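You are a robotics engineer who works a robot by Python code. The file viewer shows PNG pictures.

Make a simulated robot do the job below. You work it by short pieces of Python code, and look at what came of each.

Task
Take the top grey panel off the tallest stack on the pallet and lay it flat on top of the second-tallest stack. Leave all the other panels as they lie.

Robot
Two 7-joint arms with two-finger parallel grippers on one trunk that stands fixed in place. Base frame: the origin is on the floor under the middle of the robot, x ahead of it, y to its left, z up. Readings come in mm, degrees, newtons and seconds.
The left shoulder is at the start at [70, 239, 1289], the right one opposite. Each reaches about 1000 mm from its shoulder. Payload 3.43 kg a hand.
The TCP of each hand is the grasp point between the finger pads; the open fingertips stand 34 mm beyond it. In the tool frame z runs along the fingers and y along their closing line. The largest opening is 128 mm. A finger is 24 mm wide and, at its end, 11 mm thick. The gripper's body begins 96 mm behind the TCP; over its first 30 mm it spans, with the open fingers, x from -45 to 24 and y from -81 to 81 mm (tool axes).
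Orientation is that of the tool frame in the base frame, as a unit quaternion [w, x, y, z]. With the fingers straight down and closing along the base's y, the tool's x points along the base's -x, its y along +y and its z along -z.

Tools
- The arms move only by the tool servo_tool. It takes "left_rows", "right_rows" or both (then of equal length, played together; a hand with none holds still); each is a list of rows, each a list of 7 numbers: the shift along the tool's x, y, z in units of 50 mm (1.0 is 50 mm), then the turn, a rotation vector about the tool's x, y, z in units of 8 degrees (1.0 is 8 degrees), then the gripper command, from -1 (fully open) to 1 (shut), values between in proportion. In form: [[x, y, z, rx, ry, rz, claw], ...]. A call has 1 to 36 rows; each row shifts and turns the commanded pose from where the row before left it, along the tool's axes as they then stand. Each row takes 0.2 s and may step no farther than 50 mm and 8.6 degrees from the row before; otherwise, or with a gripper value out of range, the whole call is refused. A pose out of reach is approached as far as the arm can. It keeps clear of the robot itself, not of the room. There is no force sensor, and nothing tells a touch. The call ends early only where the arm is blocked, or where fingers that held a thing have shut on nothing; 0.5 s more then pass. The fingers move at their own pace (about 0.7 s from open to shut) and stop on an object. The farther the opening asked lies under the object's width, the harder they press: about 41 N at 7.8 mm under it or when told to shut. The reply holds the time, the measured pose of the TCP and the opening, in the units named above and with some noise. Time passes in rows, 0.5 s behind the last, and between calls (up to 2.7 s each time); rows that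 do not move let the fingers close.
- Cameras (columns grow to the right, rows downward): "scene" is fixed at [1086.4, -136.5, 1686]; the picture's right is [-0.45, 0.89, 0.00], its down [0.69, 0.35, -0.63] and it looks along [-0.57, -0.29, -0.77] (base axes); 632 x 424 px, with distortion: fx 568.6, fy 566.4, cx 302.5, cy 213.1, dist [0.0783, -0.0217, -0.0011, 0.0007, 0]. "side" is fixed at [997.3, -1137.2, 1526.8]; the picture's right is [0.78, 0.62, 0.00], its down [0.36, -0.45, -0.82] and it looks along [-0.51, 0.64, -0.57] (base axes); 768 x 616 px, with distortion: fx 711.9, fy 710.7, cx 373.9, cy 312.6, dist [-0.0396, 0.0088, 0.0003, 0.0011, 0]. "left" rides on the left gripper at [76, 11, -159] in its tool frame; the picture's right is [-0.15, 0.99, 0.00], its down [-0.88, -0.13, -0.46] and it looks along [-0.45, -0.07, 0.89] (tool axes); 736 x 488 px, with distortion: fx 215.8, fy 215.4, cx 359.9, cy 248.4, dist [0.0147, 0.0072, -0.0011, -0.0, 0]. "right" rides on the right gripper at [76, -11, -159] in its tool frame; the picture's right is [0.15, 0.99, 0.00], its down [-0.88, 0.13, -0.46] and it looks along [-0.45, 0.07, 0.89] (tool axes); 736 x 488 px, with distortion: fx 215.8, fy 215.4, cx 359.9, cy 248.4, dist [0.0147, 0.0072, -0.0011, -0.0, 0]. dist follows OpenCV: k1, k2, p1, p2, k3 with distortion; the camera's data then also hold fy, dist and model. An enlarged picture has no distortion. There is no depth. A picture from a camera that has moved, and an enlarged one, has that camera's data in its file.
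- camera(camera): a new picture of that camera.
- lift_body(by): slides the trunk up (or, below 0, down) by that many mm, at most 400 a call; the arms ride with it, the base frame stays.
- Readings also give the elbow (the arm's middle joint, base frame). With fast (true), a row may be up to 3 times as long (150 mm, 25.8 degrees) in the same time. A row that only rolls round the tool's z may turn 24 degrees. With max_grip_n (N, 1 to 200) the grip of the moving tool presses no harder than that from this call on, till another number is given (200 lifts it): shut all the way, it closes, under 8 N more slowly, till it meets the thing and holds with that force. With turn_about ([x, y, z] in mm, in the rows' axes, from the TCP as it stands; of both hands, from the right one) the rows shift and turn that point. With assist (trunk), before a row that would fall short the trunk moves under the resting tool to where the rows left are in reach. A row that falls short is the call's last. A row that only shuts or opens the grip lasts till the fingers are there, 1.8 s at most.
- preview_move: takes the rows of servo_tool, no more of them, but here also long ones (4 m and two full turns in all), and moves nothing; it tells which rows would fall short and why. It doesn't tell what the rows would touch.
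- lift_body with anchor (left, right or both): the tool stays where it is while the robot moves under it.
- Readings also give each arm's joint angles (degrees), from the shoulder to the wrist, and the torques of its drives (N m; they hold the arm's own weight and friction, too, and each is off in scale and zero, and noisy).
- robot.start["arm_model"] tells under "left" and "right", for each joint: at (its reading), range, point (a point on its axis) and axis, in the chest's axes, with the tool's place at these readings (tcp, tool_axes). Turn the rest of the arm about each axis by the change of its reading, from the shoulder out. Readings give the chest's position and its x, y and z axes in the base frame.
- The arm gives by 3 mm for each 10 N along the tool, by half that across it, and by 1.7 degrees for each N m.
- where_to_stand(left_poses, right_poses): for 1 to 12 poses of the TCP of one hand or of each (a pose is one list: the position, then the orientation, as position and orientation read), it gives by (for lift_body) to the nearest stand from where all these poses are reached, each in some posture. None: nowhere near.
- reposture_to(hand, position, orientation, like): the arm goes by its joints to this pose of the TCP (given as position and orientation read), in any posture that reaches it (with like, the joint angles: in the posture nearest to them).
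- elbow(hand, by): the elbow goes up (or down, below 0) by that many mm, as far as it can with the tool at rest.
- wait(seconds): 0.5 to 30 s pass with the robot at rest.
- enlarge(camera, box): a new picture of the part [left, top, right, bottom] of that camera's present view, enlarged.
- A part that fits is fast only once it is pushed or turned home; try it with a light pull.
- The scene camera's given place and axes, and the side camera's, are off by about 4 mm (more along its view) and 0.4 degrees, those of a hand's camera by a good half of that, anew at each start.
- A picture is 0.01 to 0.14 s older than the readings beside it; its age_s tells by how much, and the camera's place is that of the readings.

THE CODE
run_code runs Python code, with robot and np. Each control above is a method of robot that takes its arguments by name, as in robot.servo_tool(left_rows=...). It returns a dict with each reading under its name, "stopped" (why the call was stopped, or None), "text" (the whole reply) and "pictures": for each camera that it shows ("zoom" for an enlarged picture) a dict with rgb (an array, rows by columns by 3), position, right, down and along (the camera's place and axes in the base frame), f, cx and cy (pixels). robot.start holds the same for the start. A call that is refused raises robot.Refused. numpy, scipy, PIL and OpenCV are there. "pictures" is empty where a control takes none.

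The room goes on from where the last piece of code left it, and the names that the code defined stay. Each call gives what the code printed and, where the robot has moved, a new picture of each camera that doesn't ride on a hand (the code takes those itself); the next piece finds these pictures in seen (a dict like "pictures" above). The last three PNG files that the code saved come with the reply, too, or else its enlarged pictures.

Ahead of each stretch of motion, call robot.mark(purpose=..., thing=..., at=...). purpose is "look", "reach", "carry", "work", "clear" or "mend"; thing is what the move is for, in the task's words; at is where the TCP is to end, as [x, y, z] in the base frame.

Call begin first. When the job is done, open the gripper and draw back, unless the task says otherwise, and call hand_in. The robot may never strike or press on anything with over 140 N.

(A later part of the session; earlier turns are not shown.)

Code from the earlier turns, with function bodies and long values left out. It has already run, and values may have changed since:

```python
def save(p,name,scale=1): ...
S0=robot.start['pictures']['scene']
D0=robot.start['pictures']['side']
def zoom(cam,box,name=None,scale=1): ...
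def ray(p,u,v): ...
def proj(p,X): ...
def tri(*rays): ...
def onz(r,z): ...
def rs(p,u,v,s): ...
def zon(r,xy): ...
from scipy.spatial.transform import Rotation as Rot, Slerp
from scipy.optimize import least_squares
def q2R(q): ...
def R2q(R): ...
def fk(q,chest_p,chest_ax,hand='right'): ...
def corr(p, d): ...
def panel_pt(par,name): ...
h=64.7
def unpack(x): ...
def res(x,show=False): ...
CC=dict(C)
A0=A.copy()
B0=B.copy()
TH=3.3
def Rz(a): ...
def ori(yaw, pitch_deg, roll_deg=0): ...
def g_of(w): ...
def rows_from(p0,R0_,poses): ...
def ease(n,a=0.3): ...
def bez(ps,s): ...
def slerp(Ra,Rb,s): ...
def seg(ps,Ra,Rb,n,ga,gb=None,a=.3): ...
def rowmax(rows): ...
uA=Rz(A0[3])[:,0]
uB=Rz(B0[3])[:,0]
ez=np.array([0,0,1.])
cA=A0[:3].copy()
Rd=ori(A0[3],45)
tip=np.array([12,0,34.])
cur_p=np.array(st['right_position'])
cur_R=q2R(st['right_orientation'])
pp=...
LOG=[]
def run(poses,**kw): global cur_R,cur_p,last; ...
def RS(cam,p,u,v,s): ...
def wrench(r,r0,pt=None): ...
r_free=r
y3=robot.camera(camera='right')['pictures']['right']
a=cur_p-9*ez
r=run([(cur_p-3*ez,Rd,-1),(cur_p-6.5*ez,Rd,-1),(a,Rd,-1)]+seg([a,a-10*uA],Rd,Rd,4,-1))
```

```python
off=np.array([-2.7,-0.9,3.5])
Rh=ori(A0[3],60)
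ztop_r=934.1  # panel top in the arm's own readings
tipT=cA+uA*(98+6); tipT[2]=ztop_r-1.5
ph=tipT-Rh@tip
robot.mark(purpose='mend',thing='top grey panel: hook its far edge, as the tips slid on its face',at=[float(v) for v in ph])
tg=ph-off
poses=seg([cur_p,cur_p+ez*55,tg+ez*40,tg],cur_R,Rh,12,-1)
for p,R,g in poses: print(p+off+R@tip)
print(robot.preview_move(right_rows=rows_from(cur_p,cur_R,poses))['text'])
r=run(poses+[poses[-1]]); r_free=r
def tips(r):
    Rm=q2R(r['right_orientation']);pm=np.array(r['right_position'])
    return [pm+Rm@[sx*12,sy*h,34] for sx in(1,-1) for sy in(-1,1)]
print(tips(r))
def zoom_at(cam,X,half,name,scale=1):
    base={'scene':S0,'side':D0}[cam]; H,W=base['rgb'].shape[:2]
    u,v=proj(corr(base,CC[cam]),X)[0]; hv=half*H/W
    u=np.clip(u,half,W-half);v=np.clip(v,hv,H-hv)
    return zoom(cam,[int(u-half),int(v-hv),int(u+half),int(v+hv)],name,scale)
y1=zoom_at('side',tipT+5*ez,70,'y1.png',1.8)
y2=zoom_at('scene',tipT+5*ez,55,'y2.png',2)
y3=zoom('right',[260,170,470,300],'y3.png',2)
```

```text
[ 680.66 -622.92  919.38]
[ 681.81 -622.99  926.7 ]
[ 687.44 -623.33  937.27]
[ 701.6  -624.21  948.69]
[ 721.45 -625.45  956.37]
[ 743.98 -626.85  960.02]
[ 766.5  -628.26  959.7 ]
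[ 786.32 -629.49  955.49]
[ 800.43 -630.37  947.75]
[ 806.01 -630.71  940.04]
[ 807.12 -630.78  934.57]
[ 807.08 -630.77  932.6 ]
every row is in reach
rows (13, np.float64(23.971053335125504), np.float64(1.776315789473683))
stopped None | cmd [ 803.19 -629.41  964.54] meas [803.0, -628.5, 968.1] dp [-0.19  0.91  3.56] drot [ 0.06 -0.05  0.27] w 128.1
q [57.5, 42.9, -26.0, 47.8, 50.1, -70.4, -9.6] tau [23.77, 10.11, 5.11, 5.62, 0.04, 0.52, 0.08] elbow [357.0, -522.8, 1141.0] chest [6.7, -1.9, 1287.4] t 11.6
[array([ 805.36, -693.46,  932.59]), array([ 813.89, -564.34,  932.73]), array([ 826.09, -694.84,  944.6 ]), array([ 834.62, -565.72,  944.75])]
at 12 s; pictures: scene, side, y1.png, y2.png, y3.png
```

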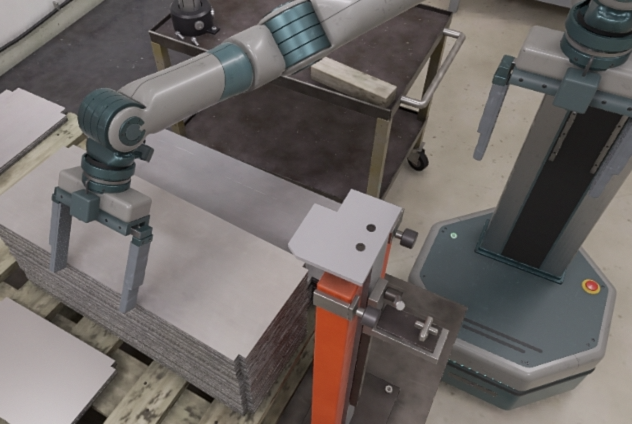

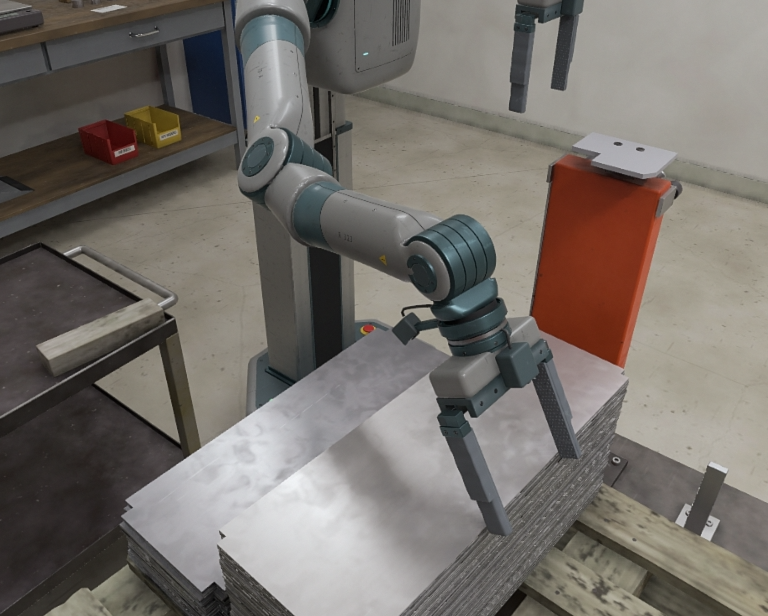

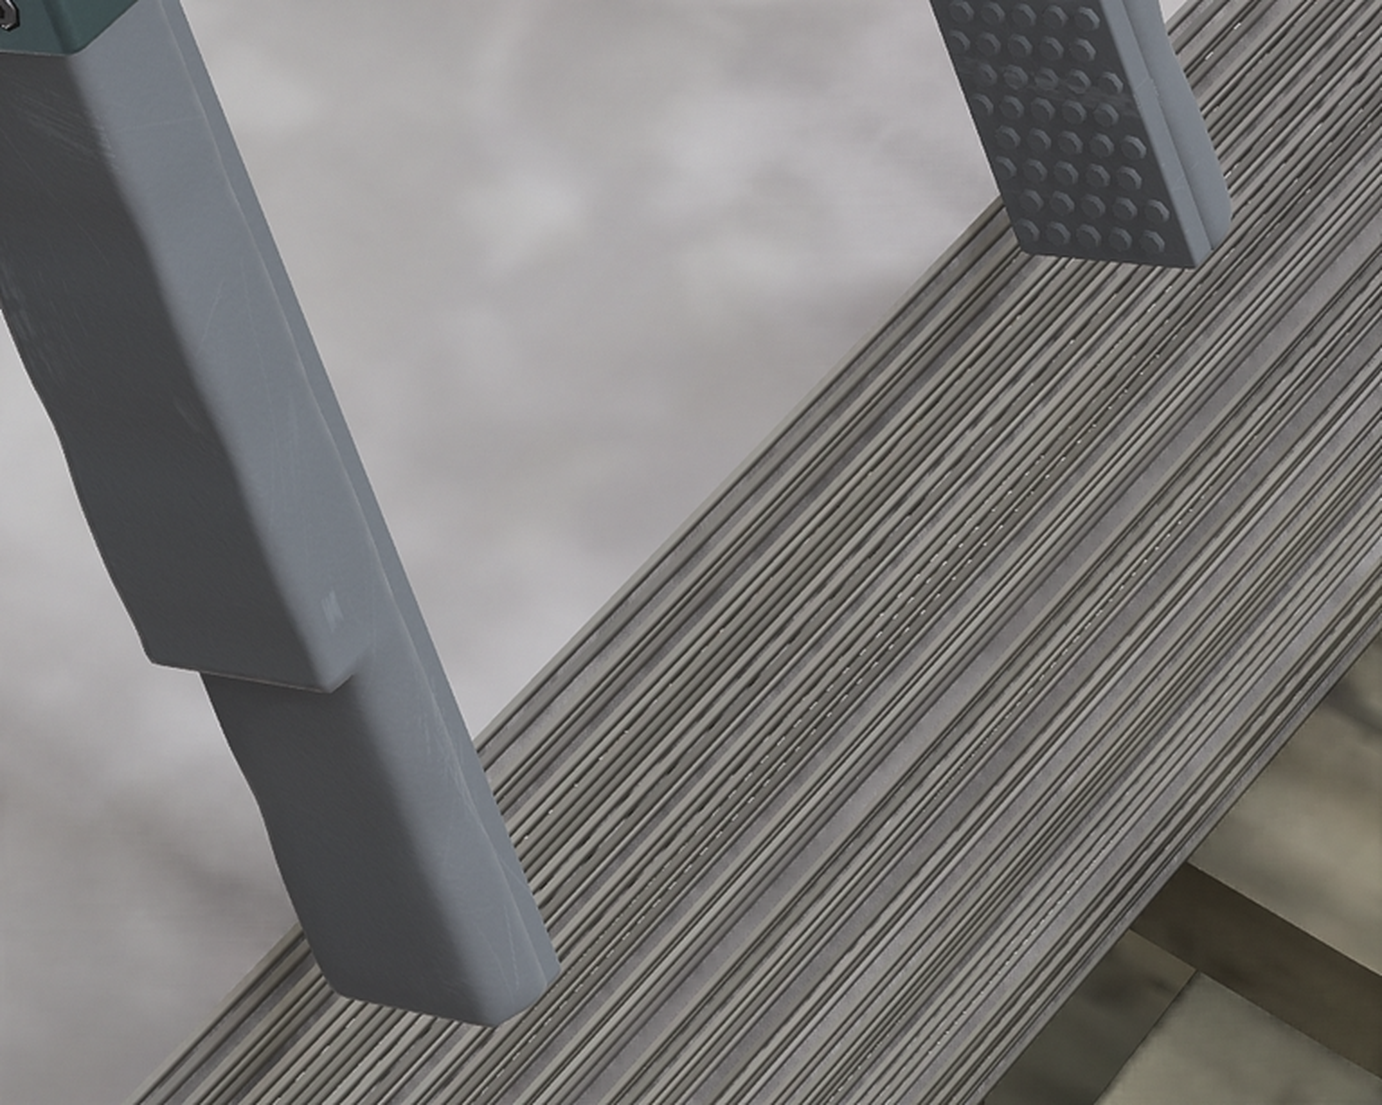

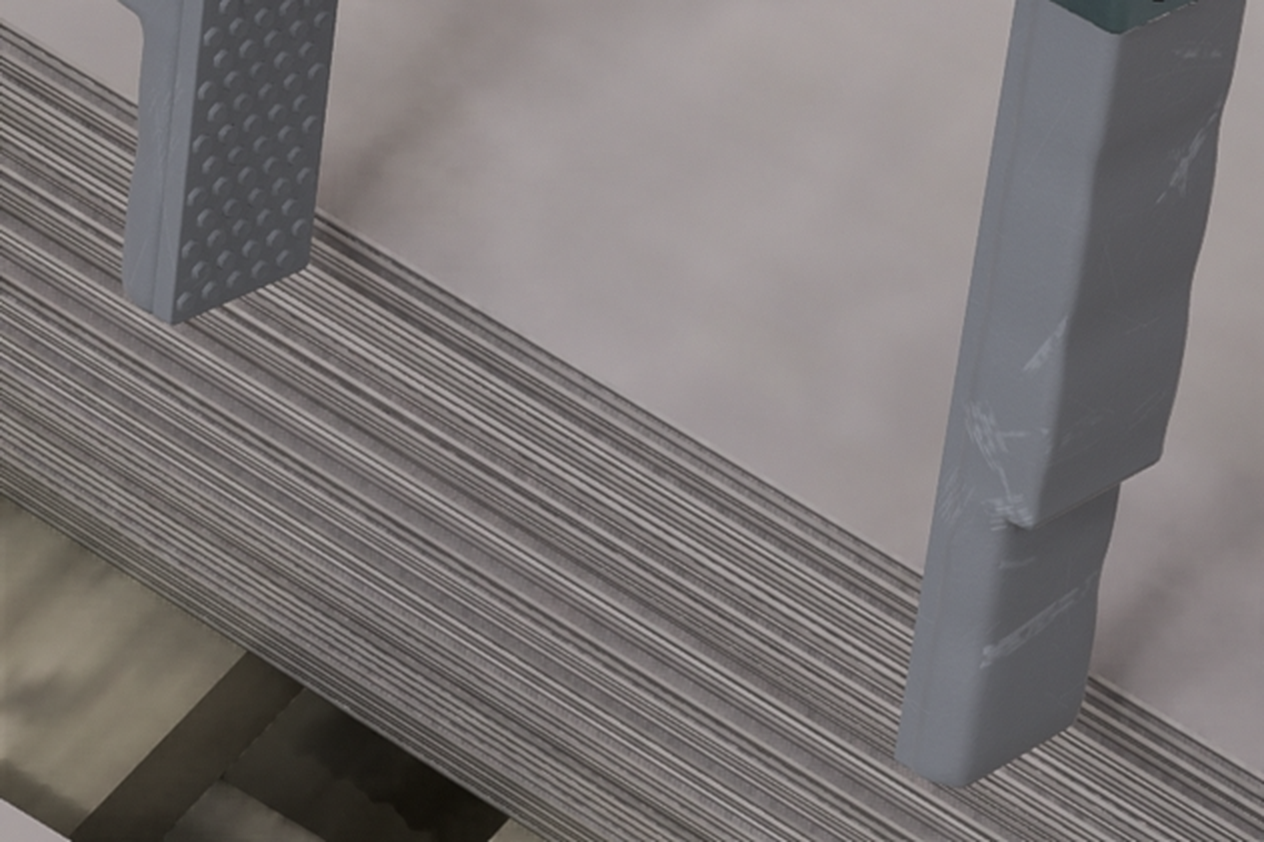

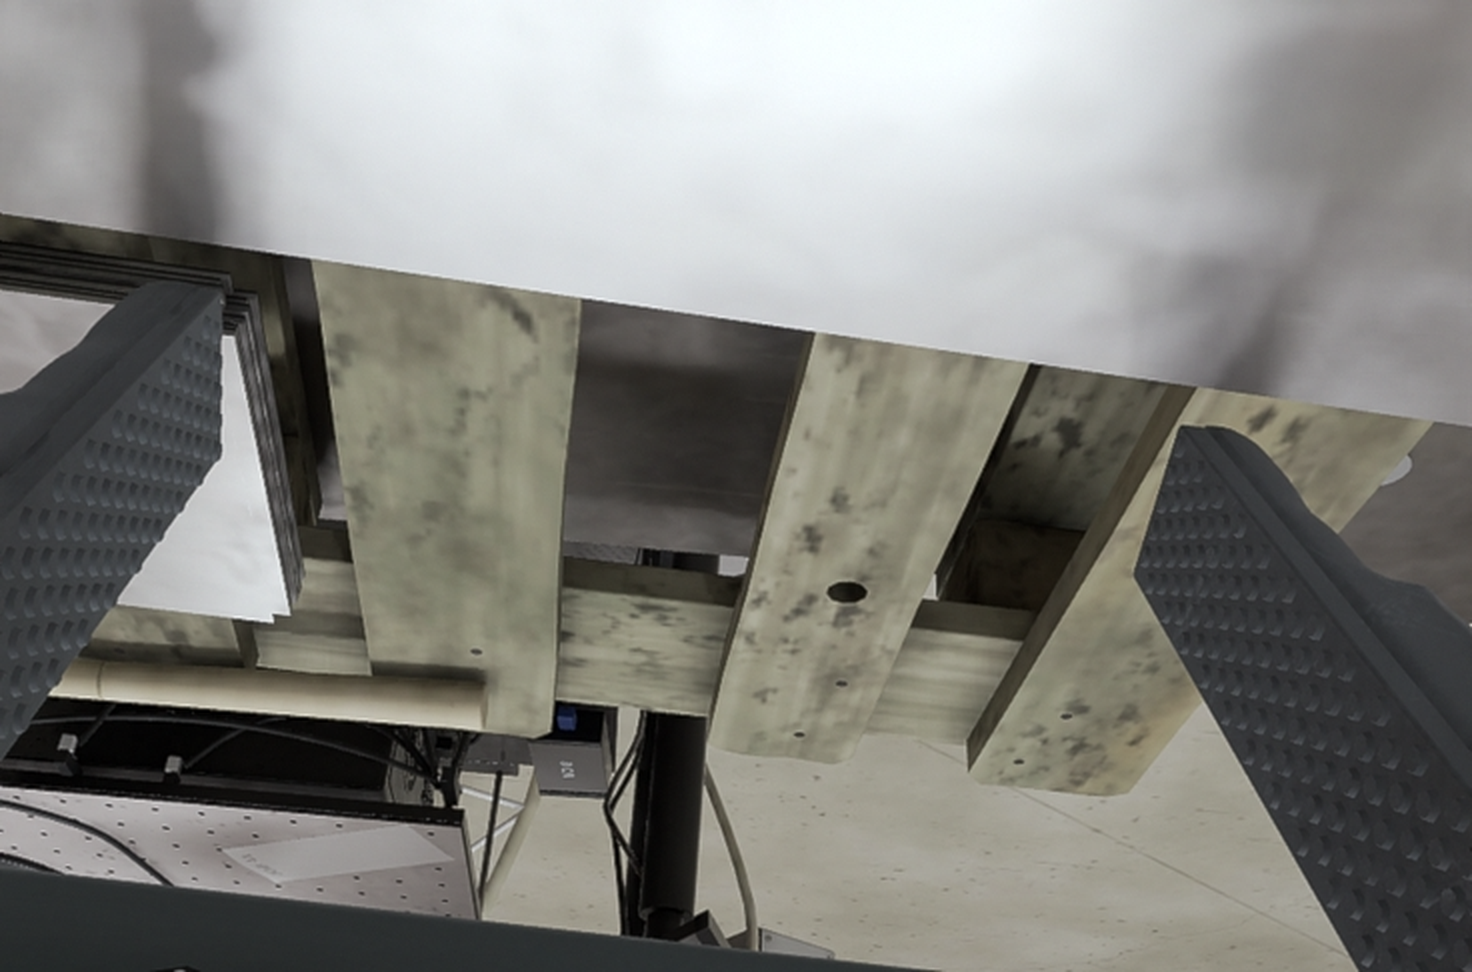

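```python
T=tips(r); Rm=q2R(r['right_orientation'])
a0=tri(RS('scene',y2,172,326,2),RS('side',y1,563,969,1.8)); a1=tri(RS('scene',y2,894,760,2),RS('side',y1,1197,269,1.8))
print(a0,T[2]);print(a1,T[3])
lo0=a0[0]+Rm@[24,0,0]; lo1=a1[0]+Rm@[24,0,0]; print('low corners',lo0,lo1)
print(proj(corr(y2,CC['scene']),lo0)*2+.5,'obs 309,268', proj(corr(y1,CC['side']),lo1)*1.8+.4,'obs 1022,253')
print(proj(corr(y3,CC['right']),[T[0],T[1]])*2+.5,'obs 220,291; 1180,426')
def plane(r1,r2):
    n=np.cross(r1[1],r2[1]);n/=np.linalg.norm(n);return n,r1[0]
pl_h=plane(RS('right',y3,312,258,2),RS('right',y3,1196,386,2))
pl_s=plane(RS('side',y1,132,1098,1.8),RS('side',y1,998,190,1.8))
pl_c=plane(RS('scene',y2,320,204,2),RS('scene',y2,1090,672,2))
def near(ray_,X): o,d=ray_; return o+d*((X-o)@d)
for (pl2,t2,th) in [(pl_c,near(RS('scene',y2,309,268,2),lo0),near(RS('right',y3,220,291,2),T[0])),(pl_s,near(RS('side',y1,1022,253,1.8),lo1),near(RS('right',y3,1180,426,2),T[1]))]:
    M=np.array([[pl_h[0]@uA,pl_h[0][2]],[pl2[0]@uA,pl2[0][2]]]); b=[pl_h[0]@(th-pl_h[1]),pl2[0]@(t2-pl2[1])]
    print('tip rel. to the top edge (out, up)',np.linalg.solve(M,b))
```

```text
(array([ 824.87, -692.57,  944.14]), [0.13155904597884238, 0.13155904597891635]) [ 826.09 -694.84  944.6 ]
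(array([ 833.18, -563.69,  944.35]), [0.016898541429610225, 0.016898541429664682]) [ 834.62 -565.72  944.75]
low corners [ 804.14 -691.19  932.12] [ 812.45 -562.3   932.33]
[[313.36 264.08]] obs 309,268 [[1017.93  251.91]] obs 1022,253
[[ 214.6   288.71]
 [1178.97  422.39]] obs 220,291; 1180,426
tip rel. to the top edge (out, up) [8.48 0.13]
tip rel. to the top edge (out, up) [7.45 0.73]
at 12 s; pictures: none, as the robot has not moved
```

```python
robot.mark(purpose='work',thing='top grey panel: draw it by its far edge out over the stack',at=[726,-623,965])
Rh2=Rz(np.radians(-0.3))@Rh
a=cur_p-2.9*ez-2*uA
r=run([(cur_p-1.8*ez-0.5*uA,Rh2,-1),(a,Rh2,-1)]+seg([a,a-14*uA],Rh2,Rh2,6,-1))
print(wrench(r,r_free,tip),tips(r))
y1=zoom_at('side',tipT+5*ez-8*uA,70,'y1.png',1.8)
y2=zoom_at('scene',tipT+5*ez-8*uA,55,'y2.png',2)
y3=zoom('side',[185,505,275,590],'y3.png',1.5)
```

```text
rows (8, np.float64(3.315789473684261), np.float64(0.29999999999999943))
stopped None | cmd [ 787.23 -628.28  961.64] meas [789.2, -628.2, 966.3] dp [1.97 0.08 4.66] drot [ 0.17 -0.42  0.12] w 128.1
q [54.0, 45.0, -25.0, 53.5, 50.5, -71.2, -6.5] tau [19.33, 12.74, 4.22, 4.95, 0.06, -0.73, 0.08] elbow [341.6, -532.4, 1127.6] chest [7.0, -1.8, 1287.4] t 13.5
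(array([-4.85,  0.69, -1.1 ]), array([-4.44,  2.63, -0.89, -0.67,  0.02, -1.25,  0.  ])) [array([ 791.28, -693.11,  930.68]), array([ 800.81, -564.06,  931.13]), array([ 811.92, -694.67,  942.83]), array([ 821.45, -565.63,  943.27])]
at 13 s; pictures: scene, side, y1.png, y2.png, y3.png
```

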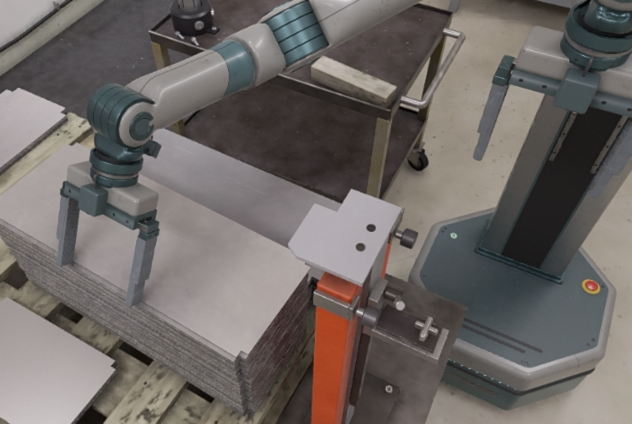

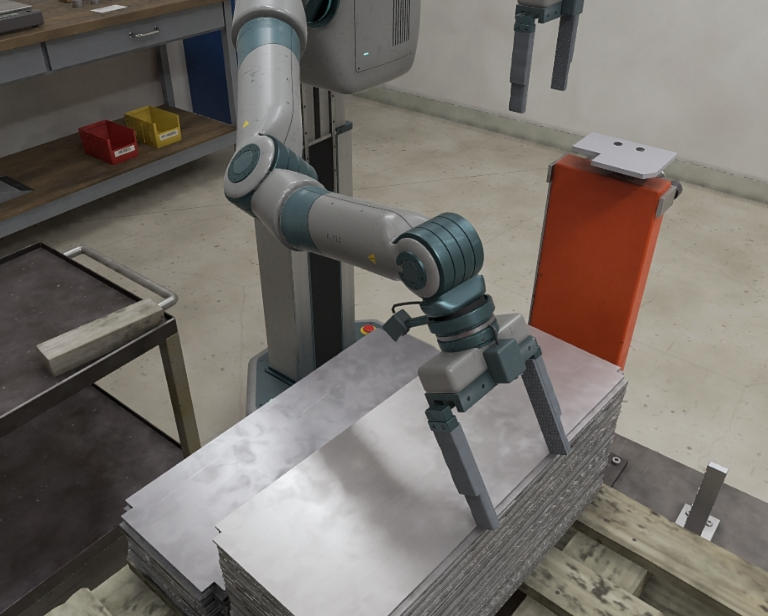

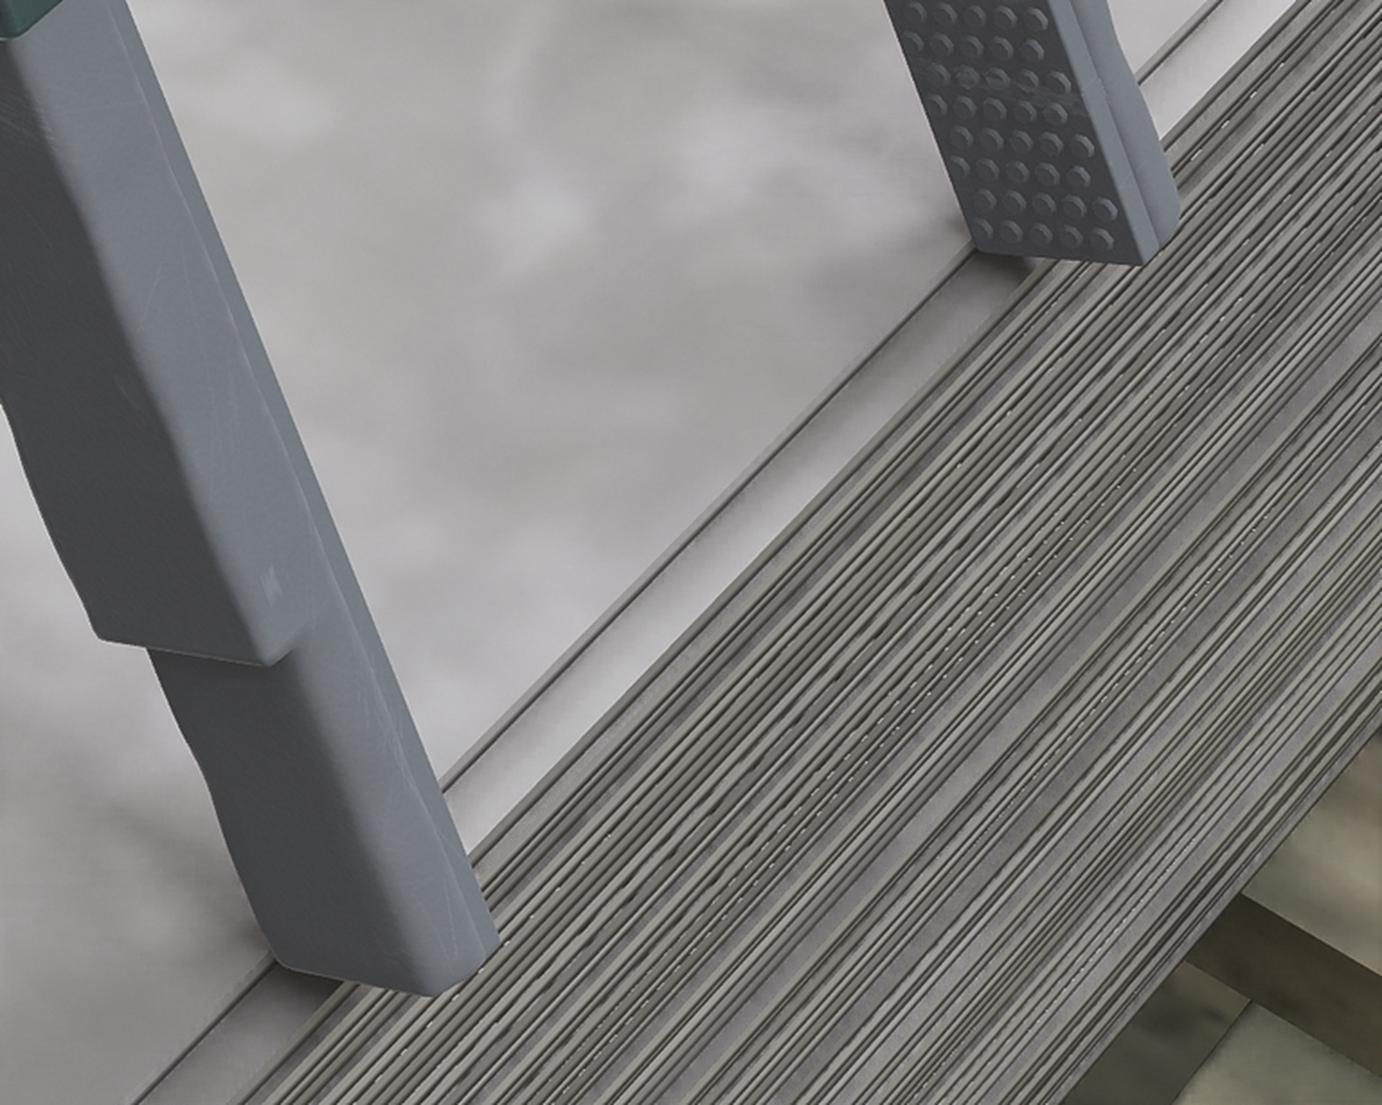

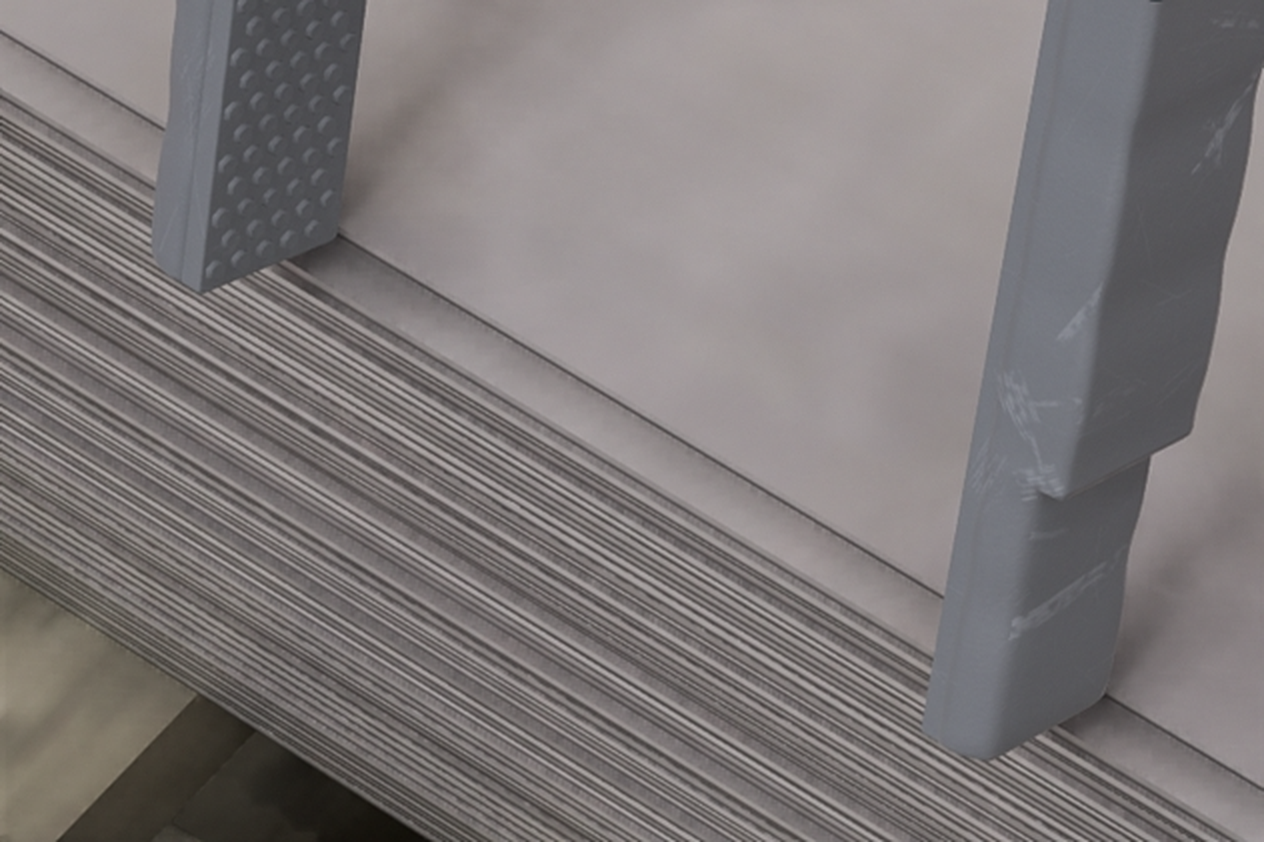

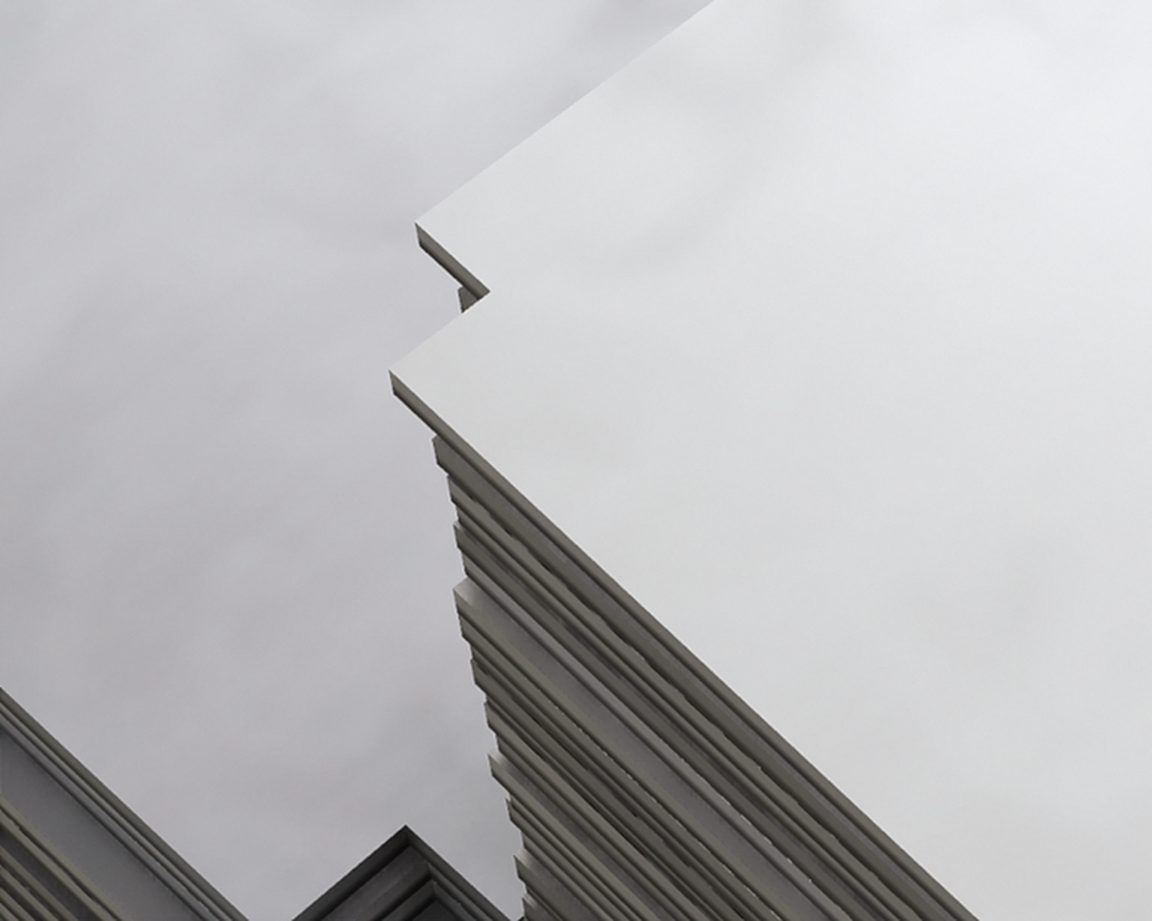

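```python
a=cur_p-2.2*ez
r=run([(a,Rh2,-1)]+seg([a,a-62*uA],Rh2,Rh2,12,-1))
print(wrench(r,r_free,tip),tips(r))
y1=zoom('side',[160,480,280,600],'y1.png',1.5)
y2=zoom('scene',[200,300,320,390],'y2.png',2)
y3=zoom('scene',[0,110,150,240],'y3.png',2)
```

```text
rows (13, np.float64(7.34210526315791), np.float64(0.0))
stopped None | cmd [ 725.38 -623.9   959.44] meas [726.0, -623.0, 964.5] dp [0.62 0.9  5.06] drot [ 0.08 -0.52 -0.02] w 128.1
q [41.9, 52.3, -20.8, 71.6, 53.6, -73.7, 1.7] tau [13.89, 16.16, 5.37, 3.19, 0.1, -1.2, -0.02] elbow [272.3, -572.0, 1108.3] chest [6.4, -1.6, 1287.4] t 16.3
(array([-7.29, -0.77, -1.56]), array([-9.88,  6.05,  0.26, -2.43,  0.06, -1.72, -0.1 ])) [array([ 727.99, -687.96,  928.98]), array([ 737.83, -558.94,  929.25]), array([ 748.6 , -689.56,  941.17]), array([ 758.45, -560.54,  941.44])]
at 16 s; pictures: scene, side, y1.png, y2.png, y3.png
```

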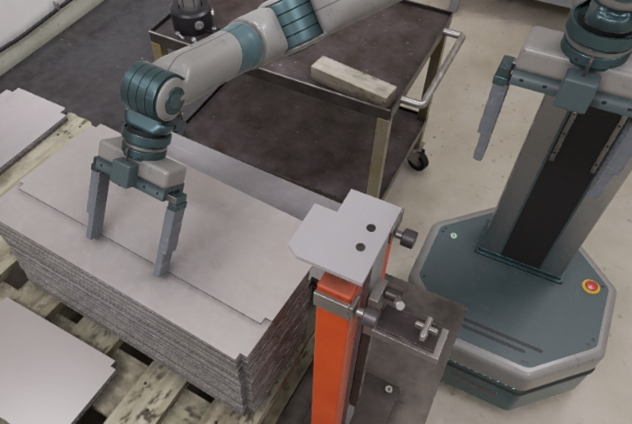

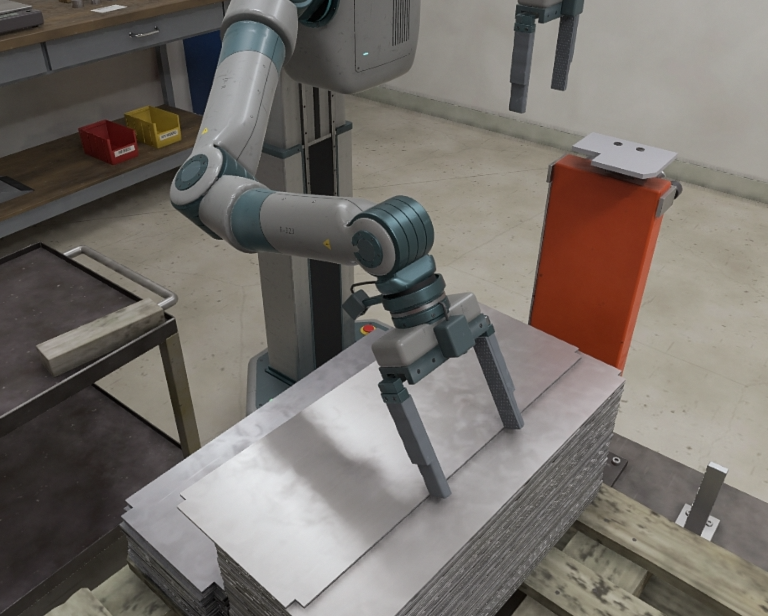

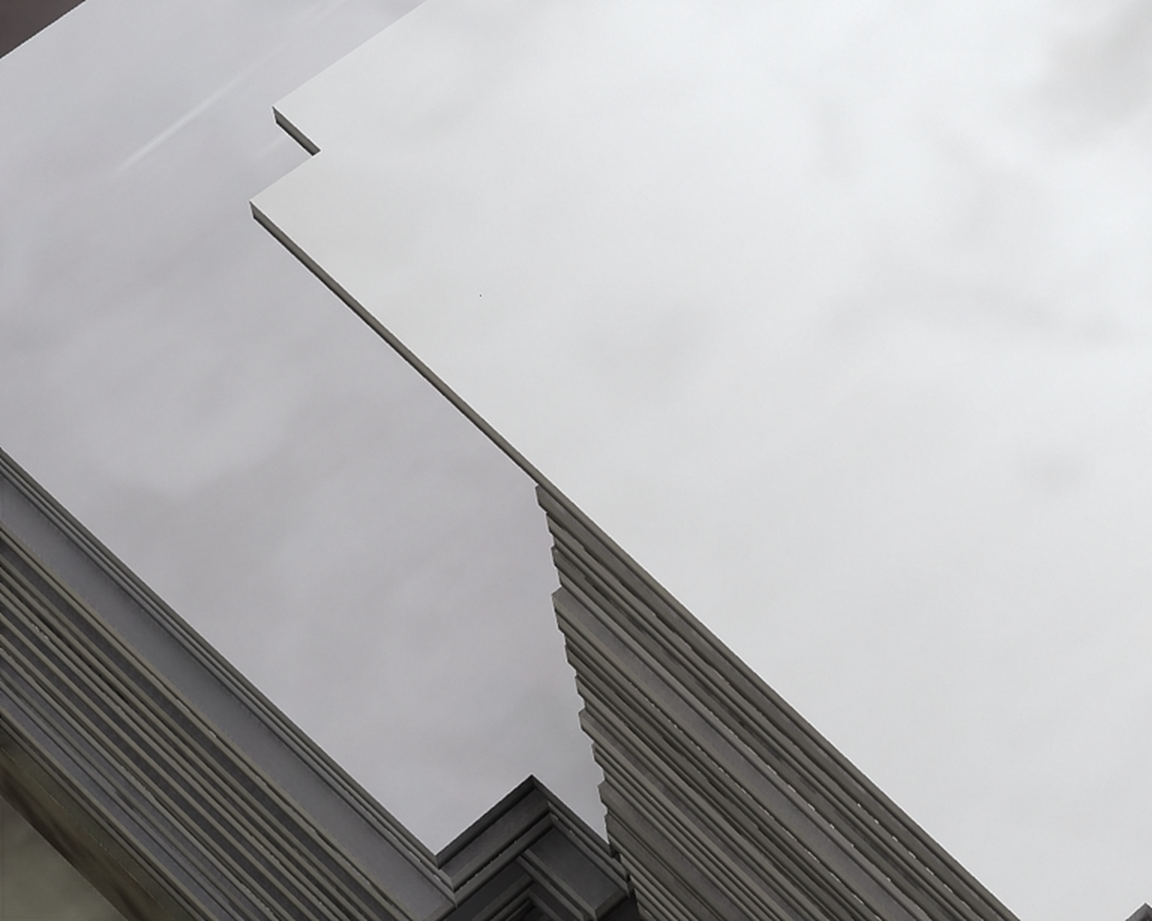

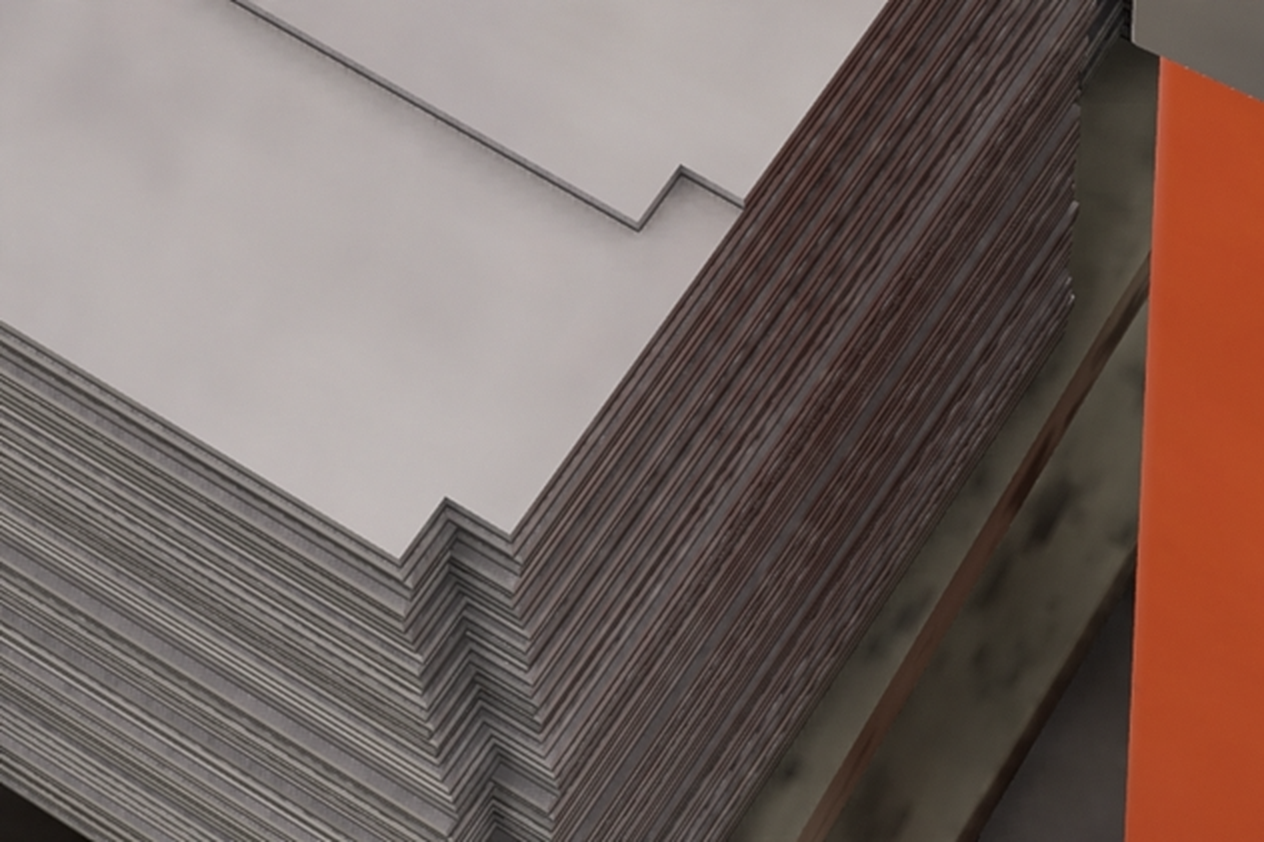

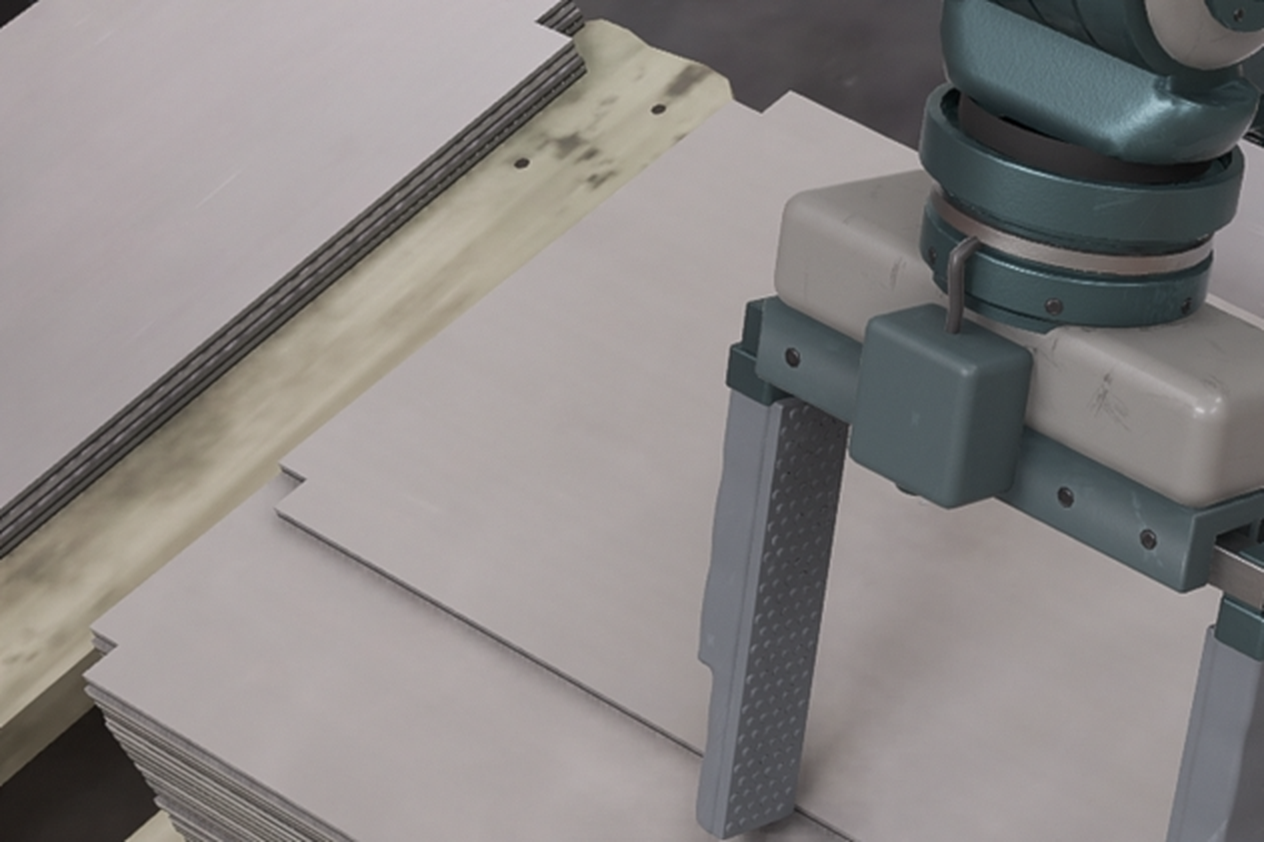

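```python
def fit_panel(obs,par0,z):
    def rr(x):
        par=np.array(par0,float); par[0],par[1],par[3]=x; par[2]=z
        return np.concatenate([(onz(ry,z)-panel_pt(par,k))[:2] for k,ry in obs])
    s=least_squares(rr,[par0[0],par0[1],par0[3]],x_scale=[1,1,.01])
    par=np.array(par0,float); par[0],par[1],par[3]=s.x; par[2]=z
    print('fit',par[:3],np.degrees(par[3]).round(2),'res',np.abs(s.fun).max().round(2)); return par
print(tri(RS('scene',y3,791,91,2),RS('side',y1,273,106,1.5)))
A1=fit_panel([('nr_long',RS('side',y1,273,106,1.5)),('nr_end',RS('side',y1,250,201,1.5)),('nr_long',RS('scene',y3,791,91,2)),('fr_long',RS('scene',y3,275,508,2)),('fl_long',RS('scene',y2,637,224,2)),('fl_in',RS('scene',y2,681,165,2))],A0,A0[2])
A2=fit_panel([('fr_long',RS('scene',y3,83,677,2)),('fl_long',RS('scene',y2,400,558,2)),('fl_in',RS('scene',y2,445,497,2))],A0,A0[2]-TH)
print('overhang',(A2[:3]-A1[:3])@uA)
# gripper hull points for clearance checks
def hull(w):
    pts=[]
    def box(x0,x1,y0,y1,z0,z1):
        for x in np.linspace(x0,x1,3):
            for y in np.linspace(y0,y1,5):
                for z in np.linspace(z0,z1,8): pts.append([x,y,z])
    box(-12,12,w/2,w/2+11,0,34);box(-12,12,-w/2-11,-w/2,0,34);box(-12,12,w/2,w/2+17,-96,0);box(-12,12,-w/2-17,-w/2,-96,0)
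    box(-45,28,-81,81,-150,-96);box(-42,42,-42,42,-280,-150);box(60,105,-32,10,-195,-150)
    return np.array(pts)
def dbox(X,par,zlo):
    l=(X-[par[0],par[1],0])@Rz(par[3]); d=np.stack([abs(l[:,0])-par[4]/2,abs(l[:,1])-par[5]/2,np.maximum(l[:,2]-par[2],zlo-l[:,2])],1)
    return (np.linalg.norm(np.maximum(d,0),axis=1)+np.minimum(d.max(1),0)).min()
def check(poses,boxes,off):
    for p,R,g in poses:
        X=hull((1-g)*64)@R.T+p+off
        print(p+off,round((1-g)*64),[round(dbox(X,b,z),1) for b,z in boxes])
off=np.array([0,0.5,3.0])
u1=Rz(A1[3])[:,0]
for roll in (90,-90):
    Rg=ori(A1[3],0,roll)
    pg=A1[:3]-u1*(98-26)-ez*TH/2
    pre=pg-u1*75
    n=20; S=ease(n,.25)
    ps=[cur_p,cur_p+ez*75+u1*10,pre-off-u1*90+ez*110,pre-off-u1*110-ez*8,pre-off]
    sm=lambda t:(lambda x:x*x*(3-2*x))(np.clip(t,0,1))
    SR=np.r_[0,ease(n-3,.2),1,1]
    poses=[(bez(ps,s),slerp(cur_R,Rg,sr),-1+(g_of(40)+1)*sm((s-.03)/.6)) for s,sr in zip(S,SR)]
    rows=rows_from(cur_p,cur_R,poses);print(rowmax(rows))
    print(robot.preview_move(right_rows=rows)['text'])
check(poses,[(A1,A1[2]-TH),(A2,700),(B0,700)],off)
```

```text
(array([ 517.75, -862.49,  930.62]), [0.05930380429779729, 0.05930380429759048])
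fit [ 635.19 -617.9   931.77] -4.28 res 1.14
fit [ 699.64 -623.02  928.47] -4.1 res 0.86
overhang 64.64980978355335
(20, np.float64(39.184329376667435), np.float64(7.653493656416367))
every row is in reach
(20, np.float64(39.184329376667435), np.float64(7.6578676529691085))
every row is in reach
[ 725.56 -623.42  964.43] 128 [np.float64(-0.5), np.float64(0.5), np.float64(184.6)]
[ 725.02 -623.38  970.13] 128 [np.float64(1.8), np.float64(5.1), np.float64(189.3)]
[ 720.86 -623.09  978.84] 127 [np.float64(7.4), np.float64(10.7), np.float64(190.6)]
[ 709.09 -622.26  989.31] 124 [np.float64(12.8), np.float64(16.1), np.float64(184.6)]
[ 685.91 -620.61  999.72] 116 [np.float64(17.6), np.float64(20.9), np.float64(172.0)]
[ 652.68 -618.25 1007.24] 105 [np.float64(21.5), np.float64(24.8), np.float64(157.1)]
[ 614.98 -615.57 1010.56] 91 [np.float64(23.6), np.float64(26.9), np.float64(145.4)]
[ 575.9  -612.79 1009.9 ] 76 [np.float64(23.8), np.float64(31.9), np.float64(140.6)]
[ 538.14 -610.11 1005.62] 62 [np.float64(22.2), np.float64(54.8), np.float64(139.0)]
[ 504.01 -607.69  998.22] 51 [np.float64(25.4), np.float64(78.9), np.float64(135.2)]
[ 475.39 -605.66  988.33] 43 [np.float64(40.9), np.float64(101.8), np.float64(129.0)]
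[ 453.79 -604.14  976.72] 40 [np.float64(55.7), np.float64(119.6), np.float64(118.7)]
[ 440.27 -603.2   964.31] 40 [np.float64(66.0), np.float64(130.5), np.float64(105.4)]
[ 435.55 -602.9   952.15] 40 [np.float64(69.4), np.float64(134.0), np.float64(90.9)]
[ 439.88 -603.26  941.45] 40 [np.float64(65.0), np.float64(129.1), np.float64(73.0)]
[ 451.44 -604.14  934.15] 40 [np.float64(54.6), np.float64(117.1), np.float64(54.7)]
[ 465.22 -605.17  930.71] 40 [np.float64(42.4), np.float64(103.1), np.float64(40.3)]
[ 477.47 -606.09  929.79] 40 [np.float64(31.7), np.float64(90.7), np.float64(34.2)]
[ 485.71 -606.71  929.94] 40 [np.float64(25.5), np.float64(82.5), np.float64(33.9)]
[ 488.6  -606.92  930.12] 40 [np.float64(23.7), np.float64(79.6), np.float64(34.1)]
at 16 s; pictures: scene, side
```

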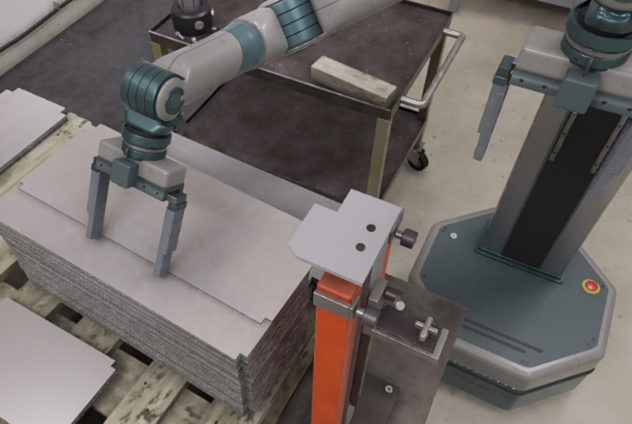

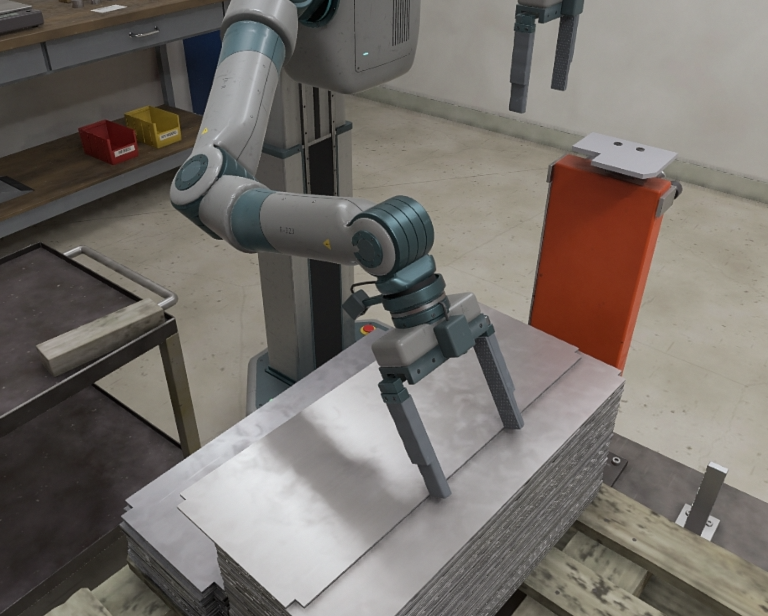

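```python
Rg=ori(A1[3],0,90); Rp=ori(B0[3],0,90)
pre=pg-u1*72
ps=[cur_p,cur_p+ez*95+u1*14,pre-off-u1*80+ez*125,pre-off-u1*100-ez*8,pre-off]
poses=[(bez(ps,s),slerp(cur_R,Rg,sr),-1+(g_of(36)+1)*sm((s-.03)/.6)) for s,sr in zip(S,SR)]
check(poses,[(A1,A1[2]-TH),(A2,700),(B0,700)],off)
rest=[(pg-off,Rg,0),(pg+15*ez,Rg,1),(pp+130*ez,Rp,1),(pp-off,Rp,1),(pp-off-80*uB,Rp,0)]
t=robot.preview_move(right_rows=rows_from(cur_p,cur_R,poses+rest))['text'];print(t)
if 'every row' in t:
    robot.mark(purpose='reach',thing='overhanging edge of the top grey panel',at=[float(v) for v in pg])
    r=run(poses); r_free=r
    y1=zoom_at('side',pre+20*u1,70,'y1.png',1.6)
    y2=zoom_at('scene',pre+20*u1,55,'y2.png',2)
    y3=robot.camera(camera='right')['pictures']['right'];save(y3,'y3.png',2)
```

```text
[ 725.67 -623.42  964.95] 128 [np.float64(-0.9), np.float64(1.0), np.float64(185.1)]
[ 725.47 -623.41  972.16] 128 [np.float64(3.9), np.float64(7.2), np.float64(188.5)]
[ 721.91 -623.17  983.12] 127 [np.float64(11.6), np.float64(14.9), np.float64(190.3)]
[ 711.07 -622.4   996.21] 124 [np.float64(19.8), np.float64(23.1), np.float64(187.6)]
[ 689.15 -620.85 1009.18] 116 [np.float64(27.1), np.float64(30.4), np.float64(179.0)]
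[ 657.36 -618.6  1018.53] 103 [np.float64(33.0), np.float64(36.3), np.float64(167.8)]
[ 621.05 -616.03 1022.76] 89 [np.float64(36.1), np.float64(39.4), np.float64(158.5)]
[ 583.25 -613.34 1022.21] 74 [np.float64(36.7), np.float64(41.2), np.float64(153.7)]
[ 546.59 -610.74 1017.36] 59 [np.float64(34.9), np.float64(57.3), np.float64(151.6)]
[ 513.3  -608.38 1008.85] 47 [np.float64(31.3), np.float64(76.9), np.float64(147.1)]
[ 485.22 -606.4   997.44] 39 [np.float64(39.8), np.float64(95.7), np.float64(139.7)]
[ 463.79 -604.89  984.07] 36 [np.float64(48.9), np.float64(111.4), np.float64(122.9)]
[ 450.06 -603.93  969.79] 36 [np.float64(57.3), np.float64(121.6), np.float64(105.7)]
[ 444.68 -603.58  955.81] 36 [np.float64(60.1), np.float64(124.9), np.float64(88.2)]
[ 447.89 -603.86  943.49] 36 [np.float64(56.5), np.float64(121.0), np.float64(68.6)]
[ 458.02 -604.63  935.05] 36 [np.float64(47.4), np.float64(110.5), np.float64(50.4)]
[ 470.39 -605.56  931.01] 36 [np.float64(36.7), np.float64(98.0), np.float64(38.1)]
[ 481.48 -606.39  929.85] 36 [np.float64(27.3), np.float64(86.7), np.float64(33.9)]
[ 488.96 -606.95  929.94] 36 [np.float64(21.8), np.float64(79.2), np.float64(34.0)]
[ 491.59 -607.15  930.12] 36 [np.float64(20.3), np.float64(76.6), np.float64(34.1)]
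every row is in reach
rows (20, np.float64(37.90177807385452), np.float64(7.653493656416367))
stopped None | cmd [ 491.59 -607.65  927.12] meas [490.1, -606.5, 930.1] dp [-1.49  1.15  2.98] drot [0.   0.11 0.15] w 35.6
q [-11.5, 12.9, 47.4, 103.4, 90.0, -39.8, 22.6] tau [3.04, 12.6, 2.75, 7.98, 0.63, 0.38, 0.06] elbow [10.9, -359.0, 882.2] chest [3.5, -2.7, 1286.7] t 20.7
at 21 s; pictures: scene, side, y1.png, y2.png, y3.png
```

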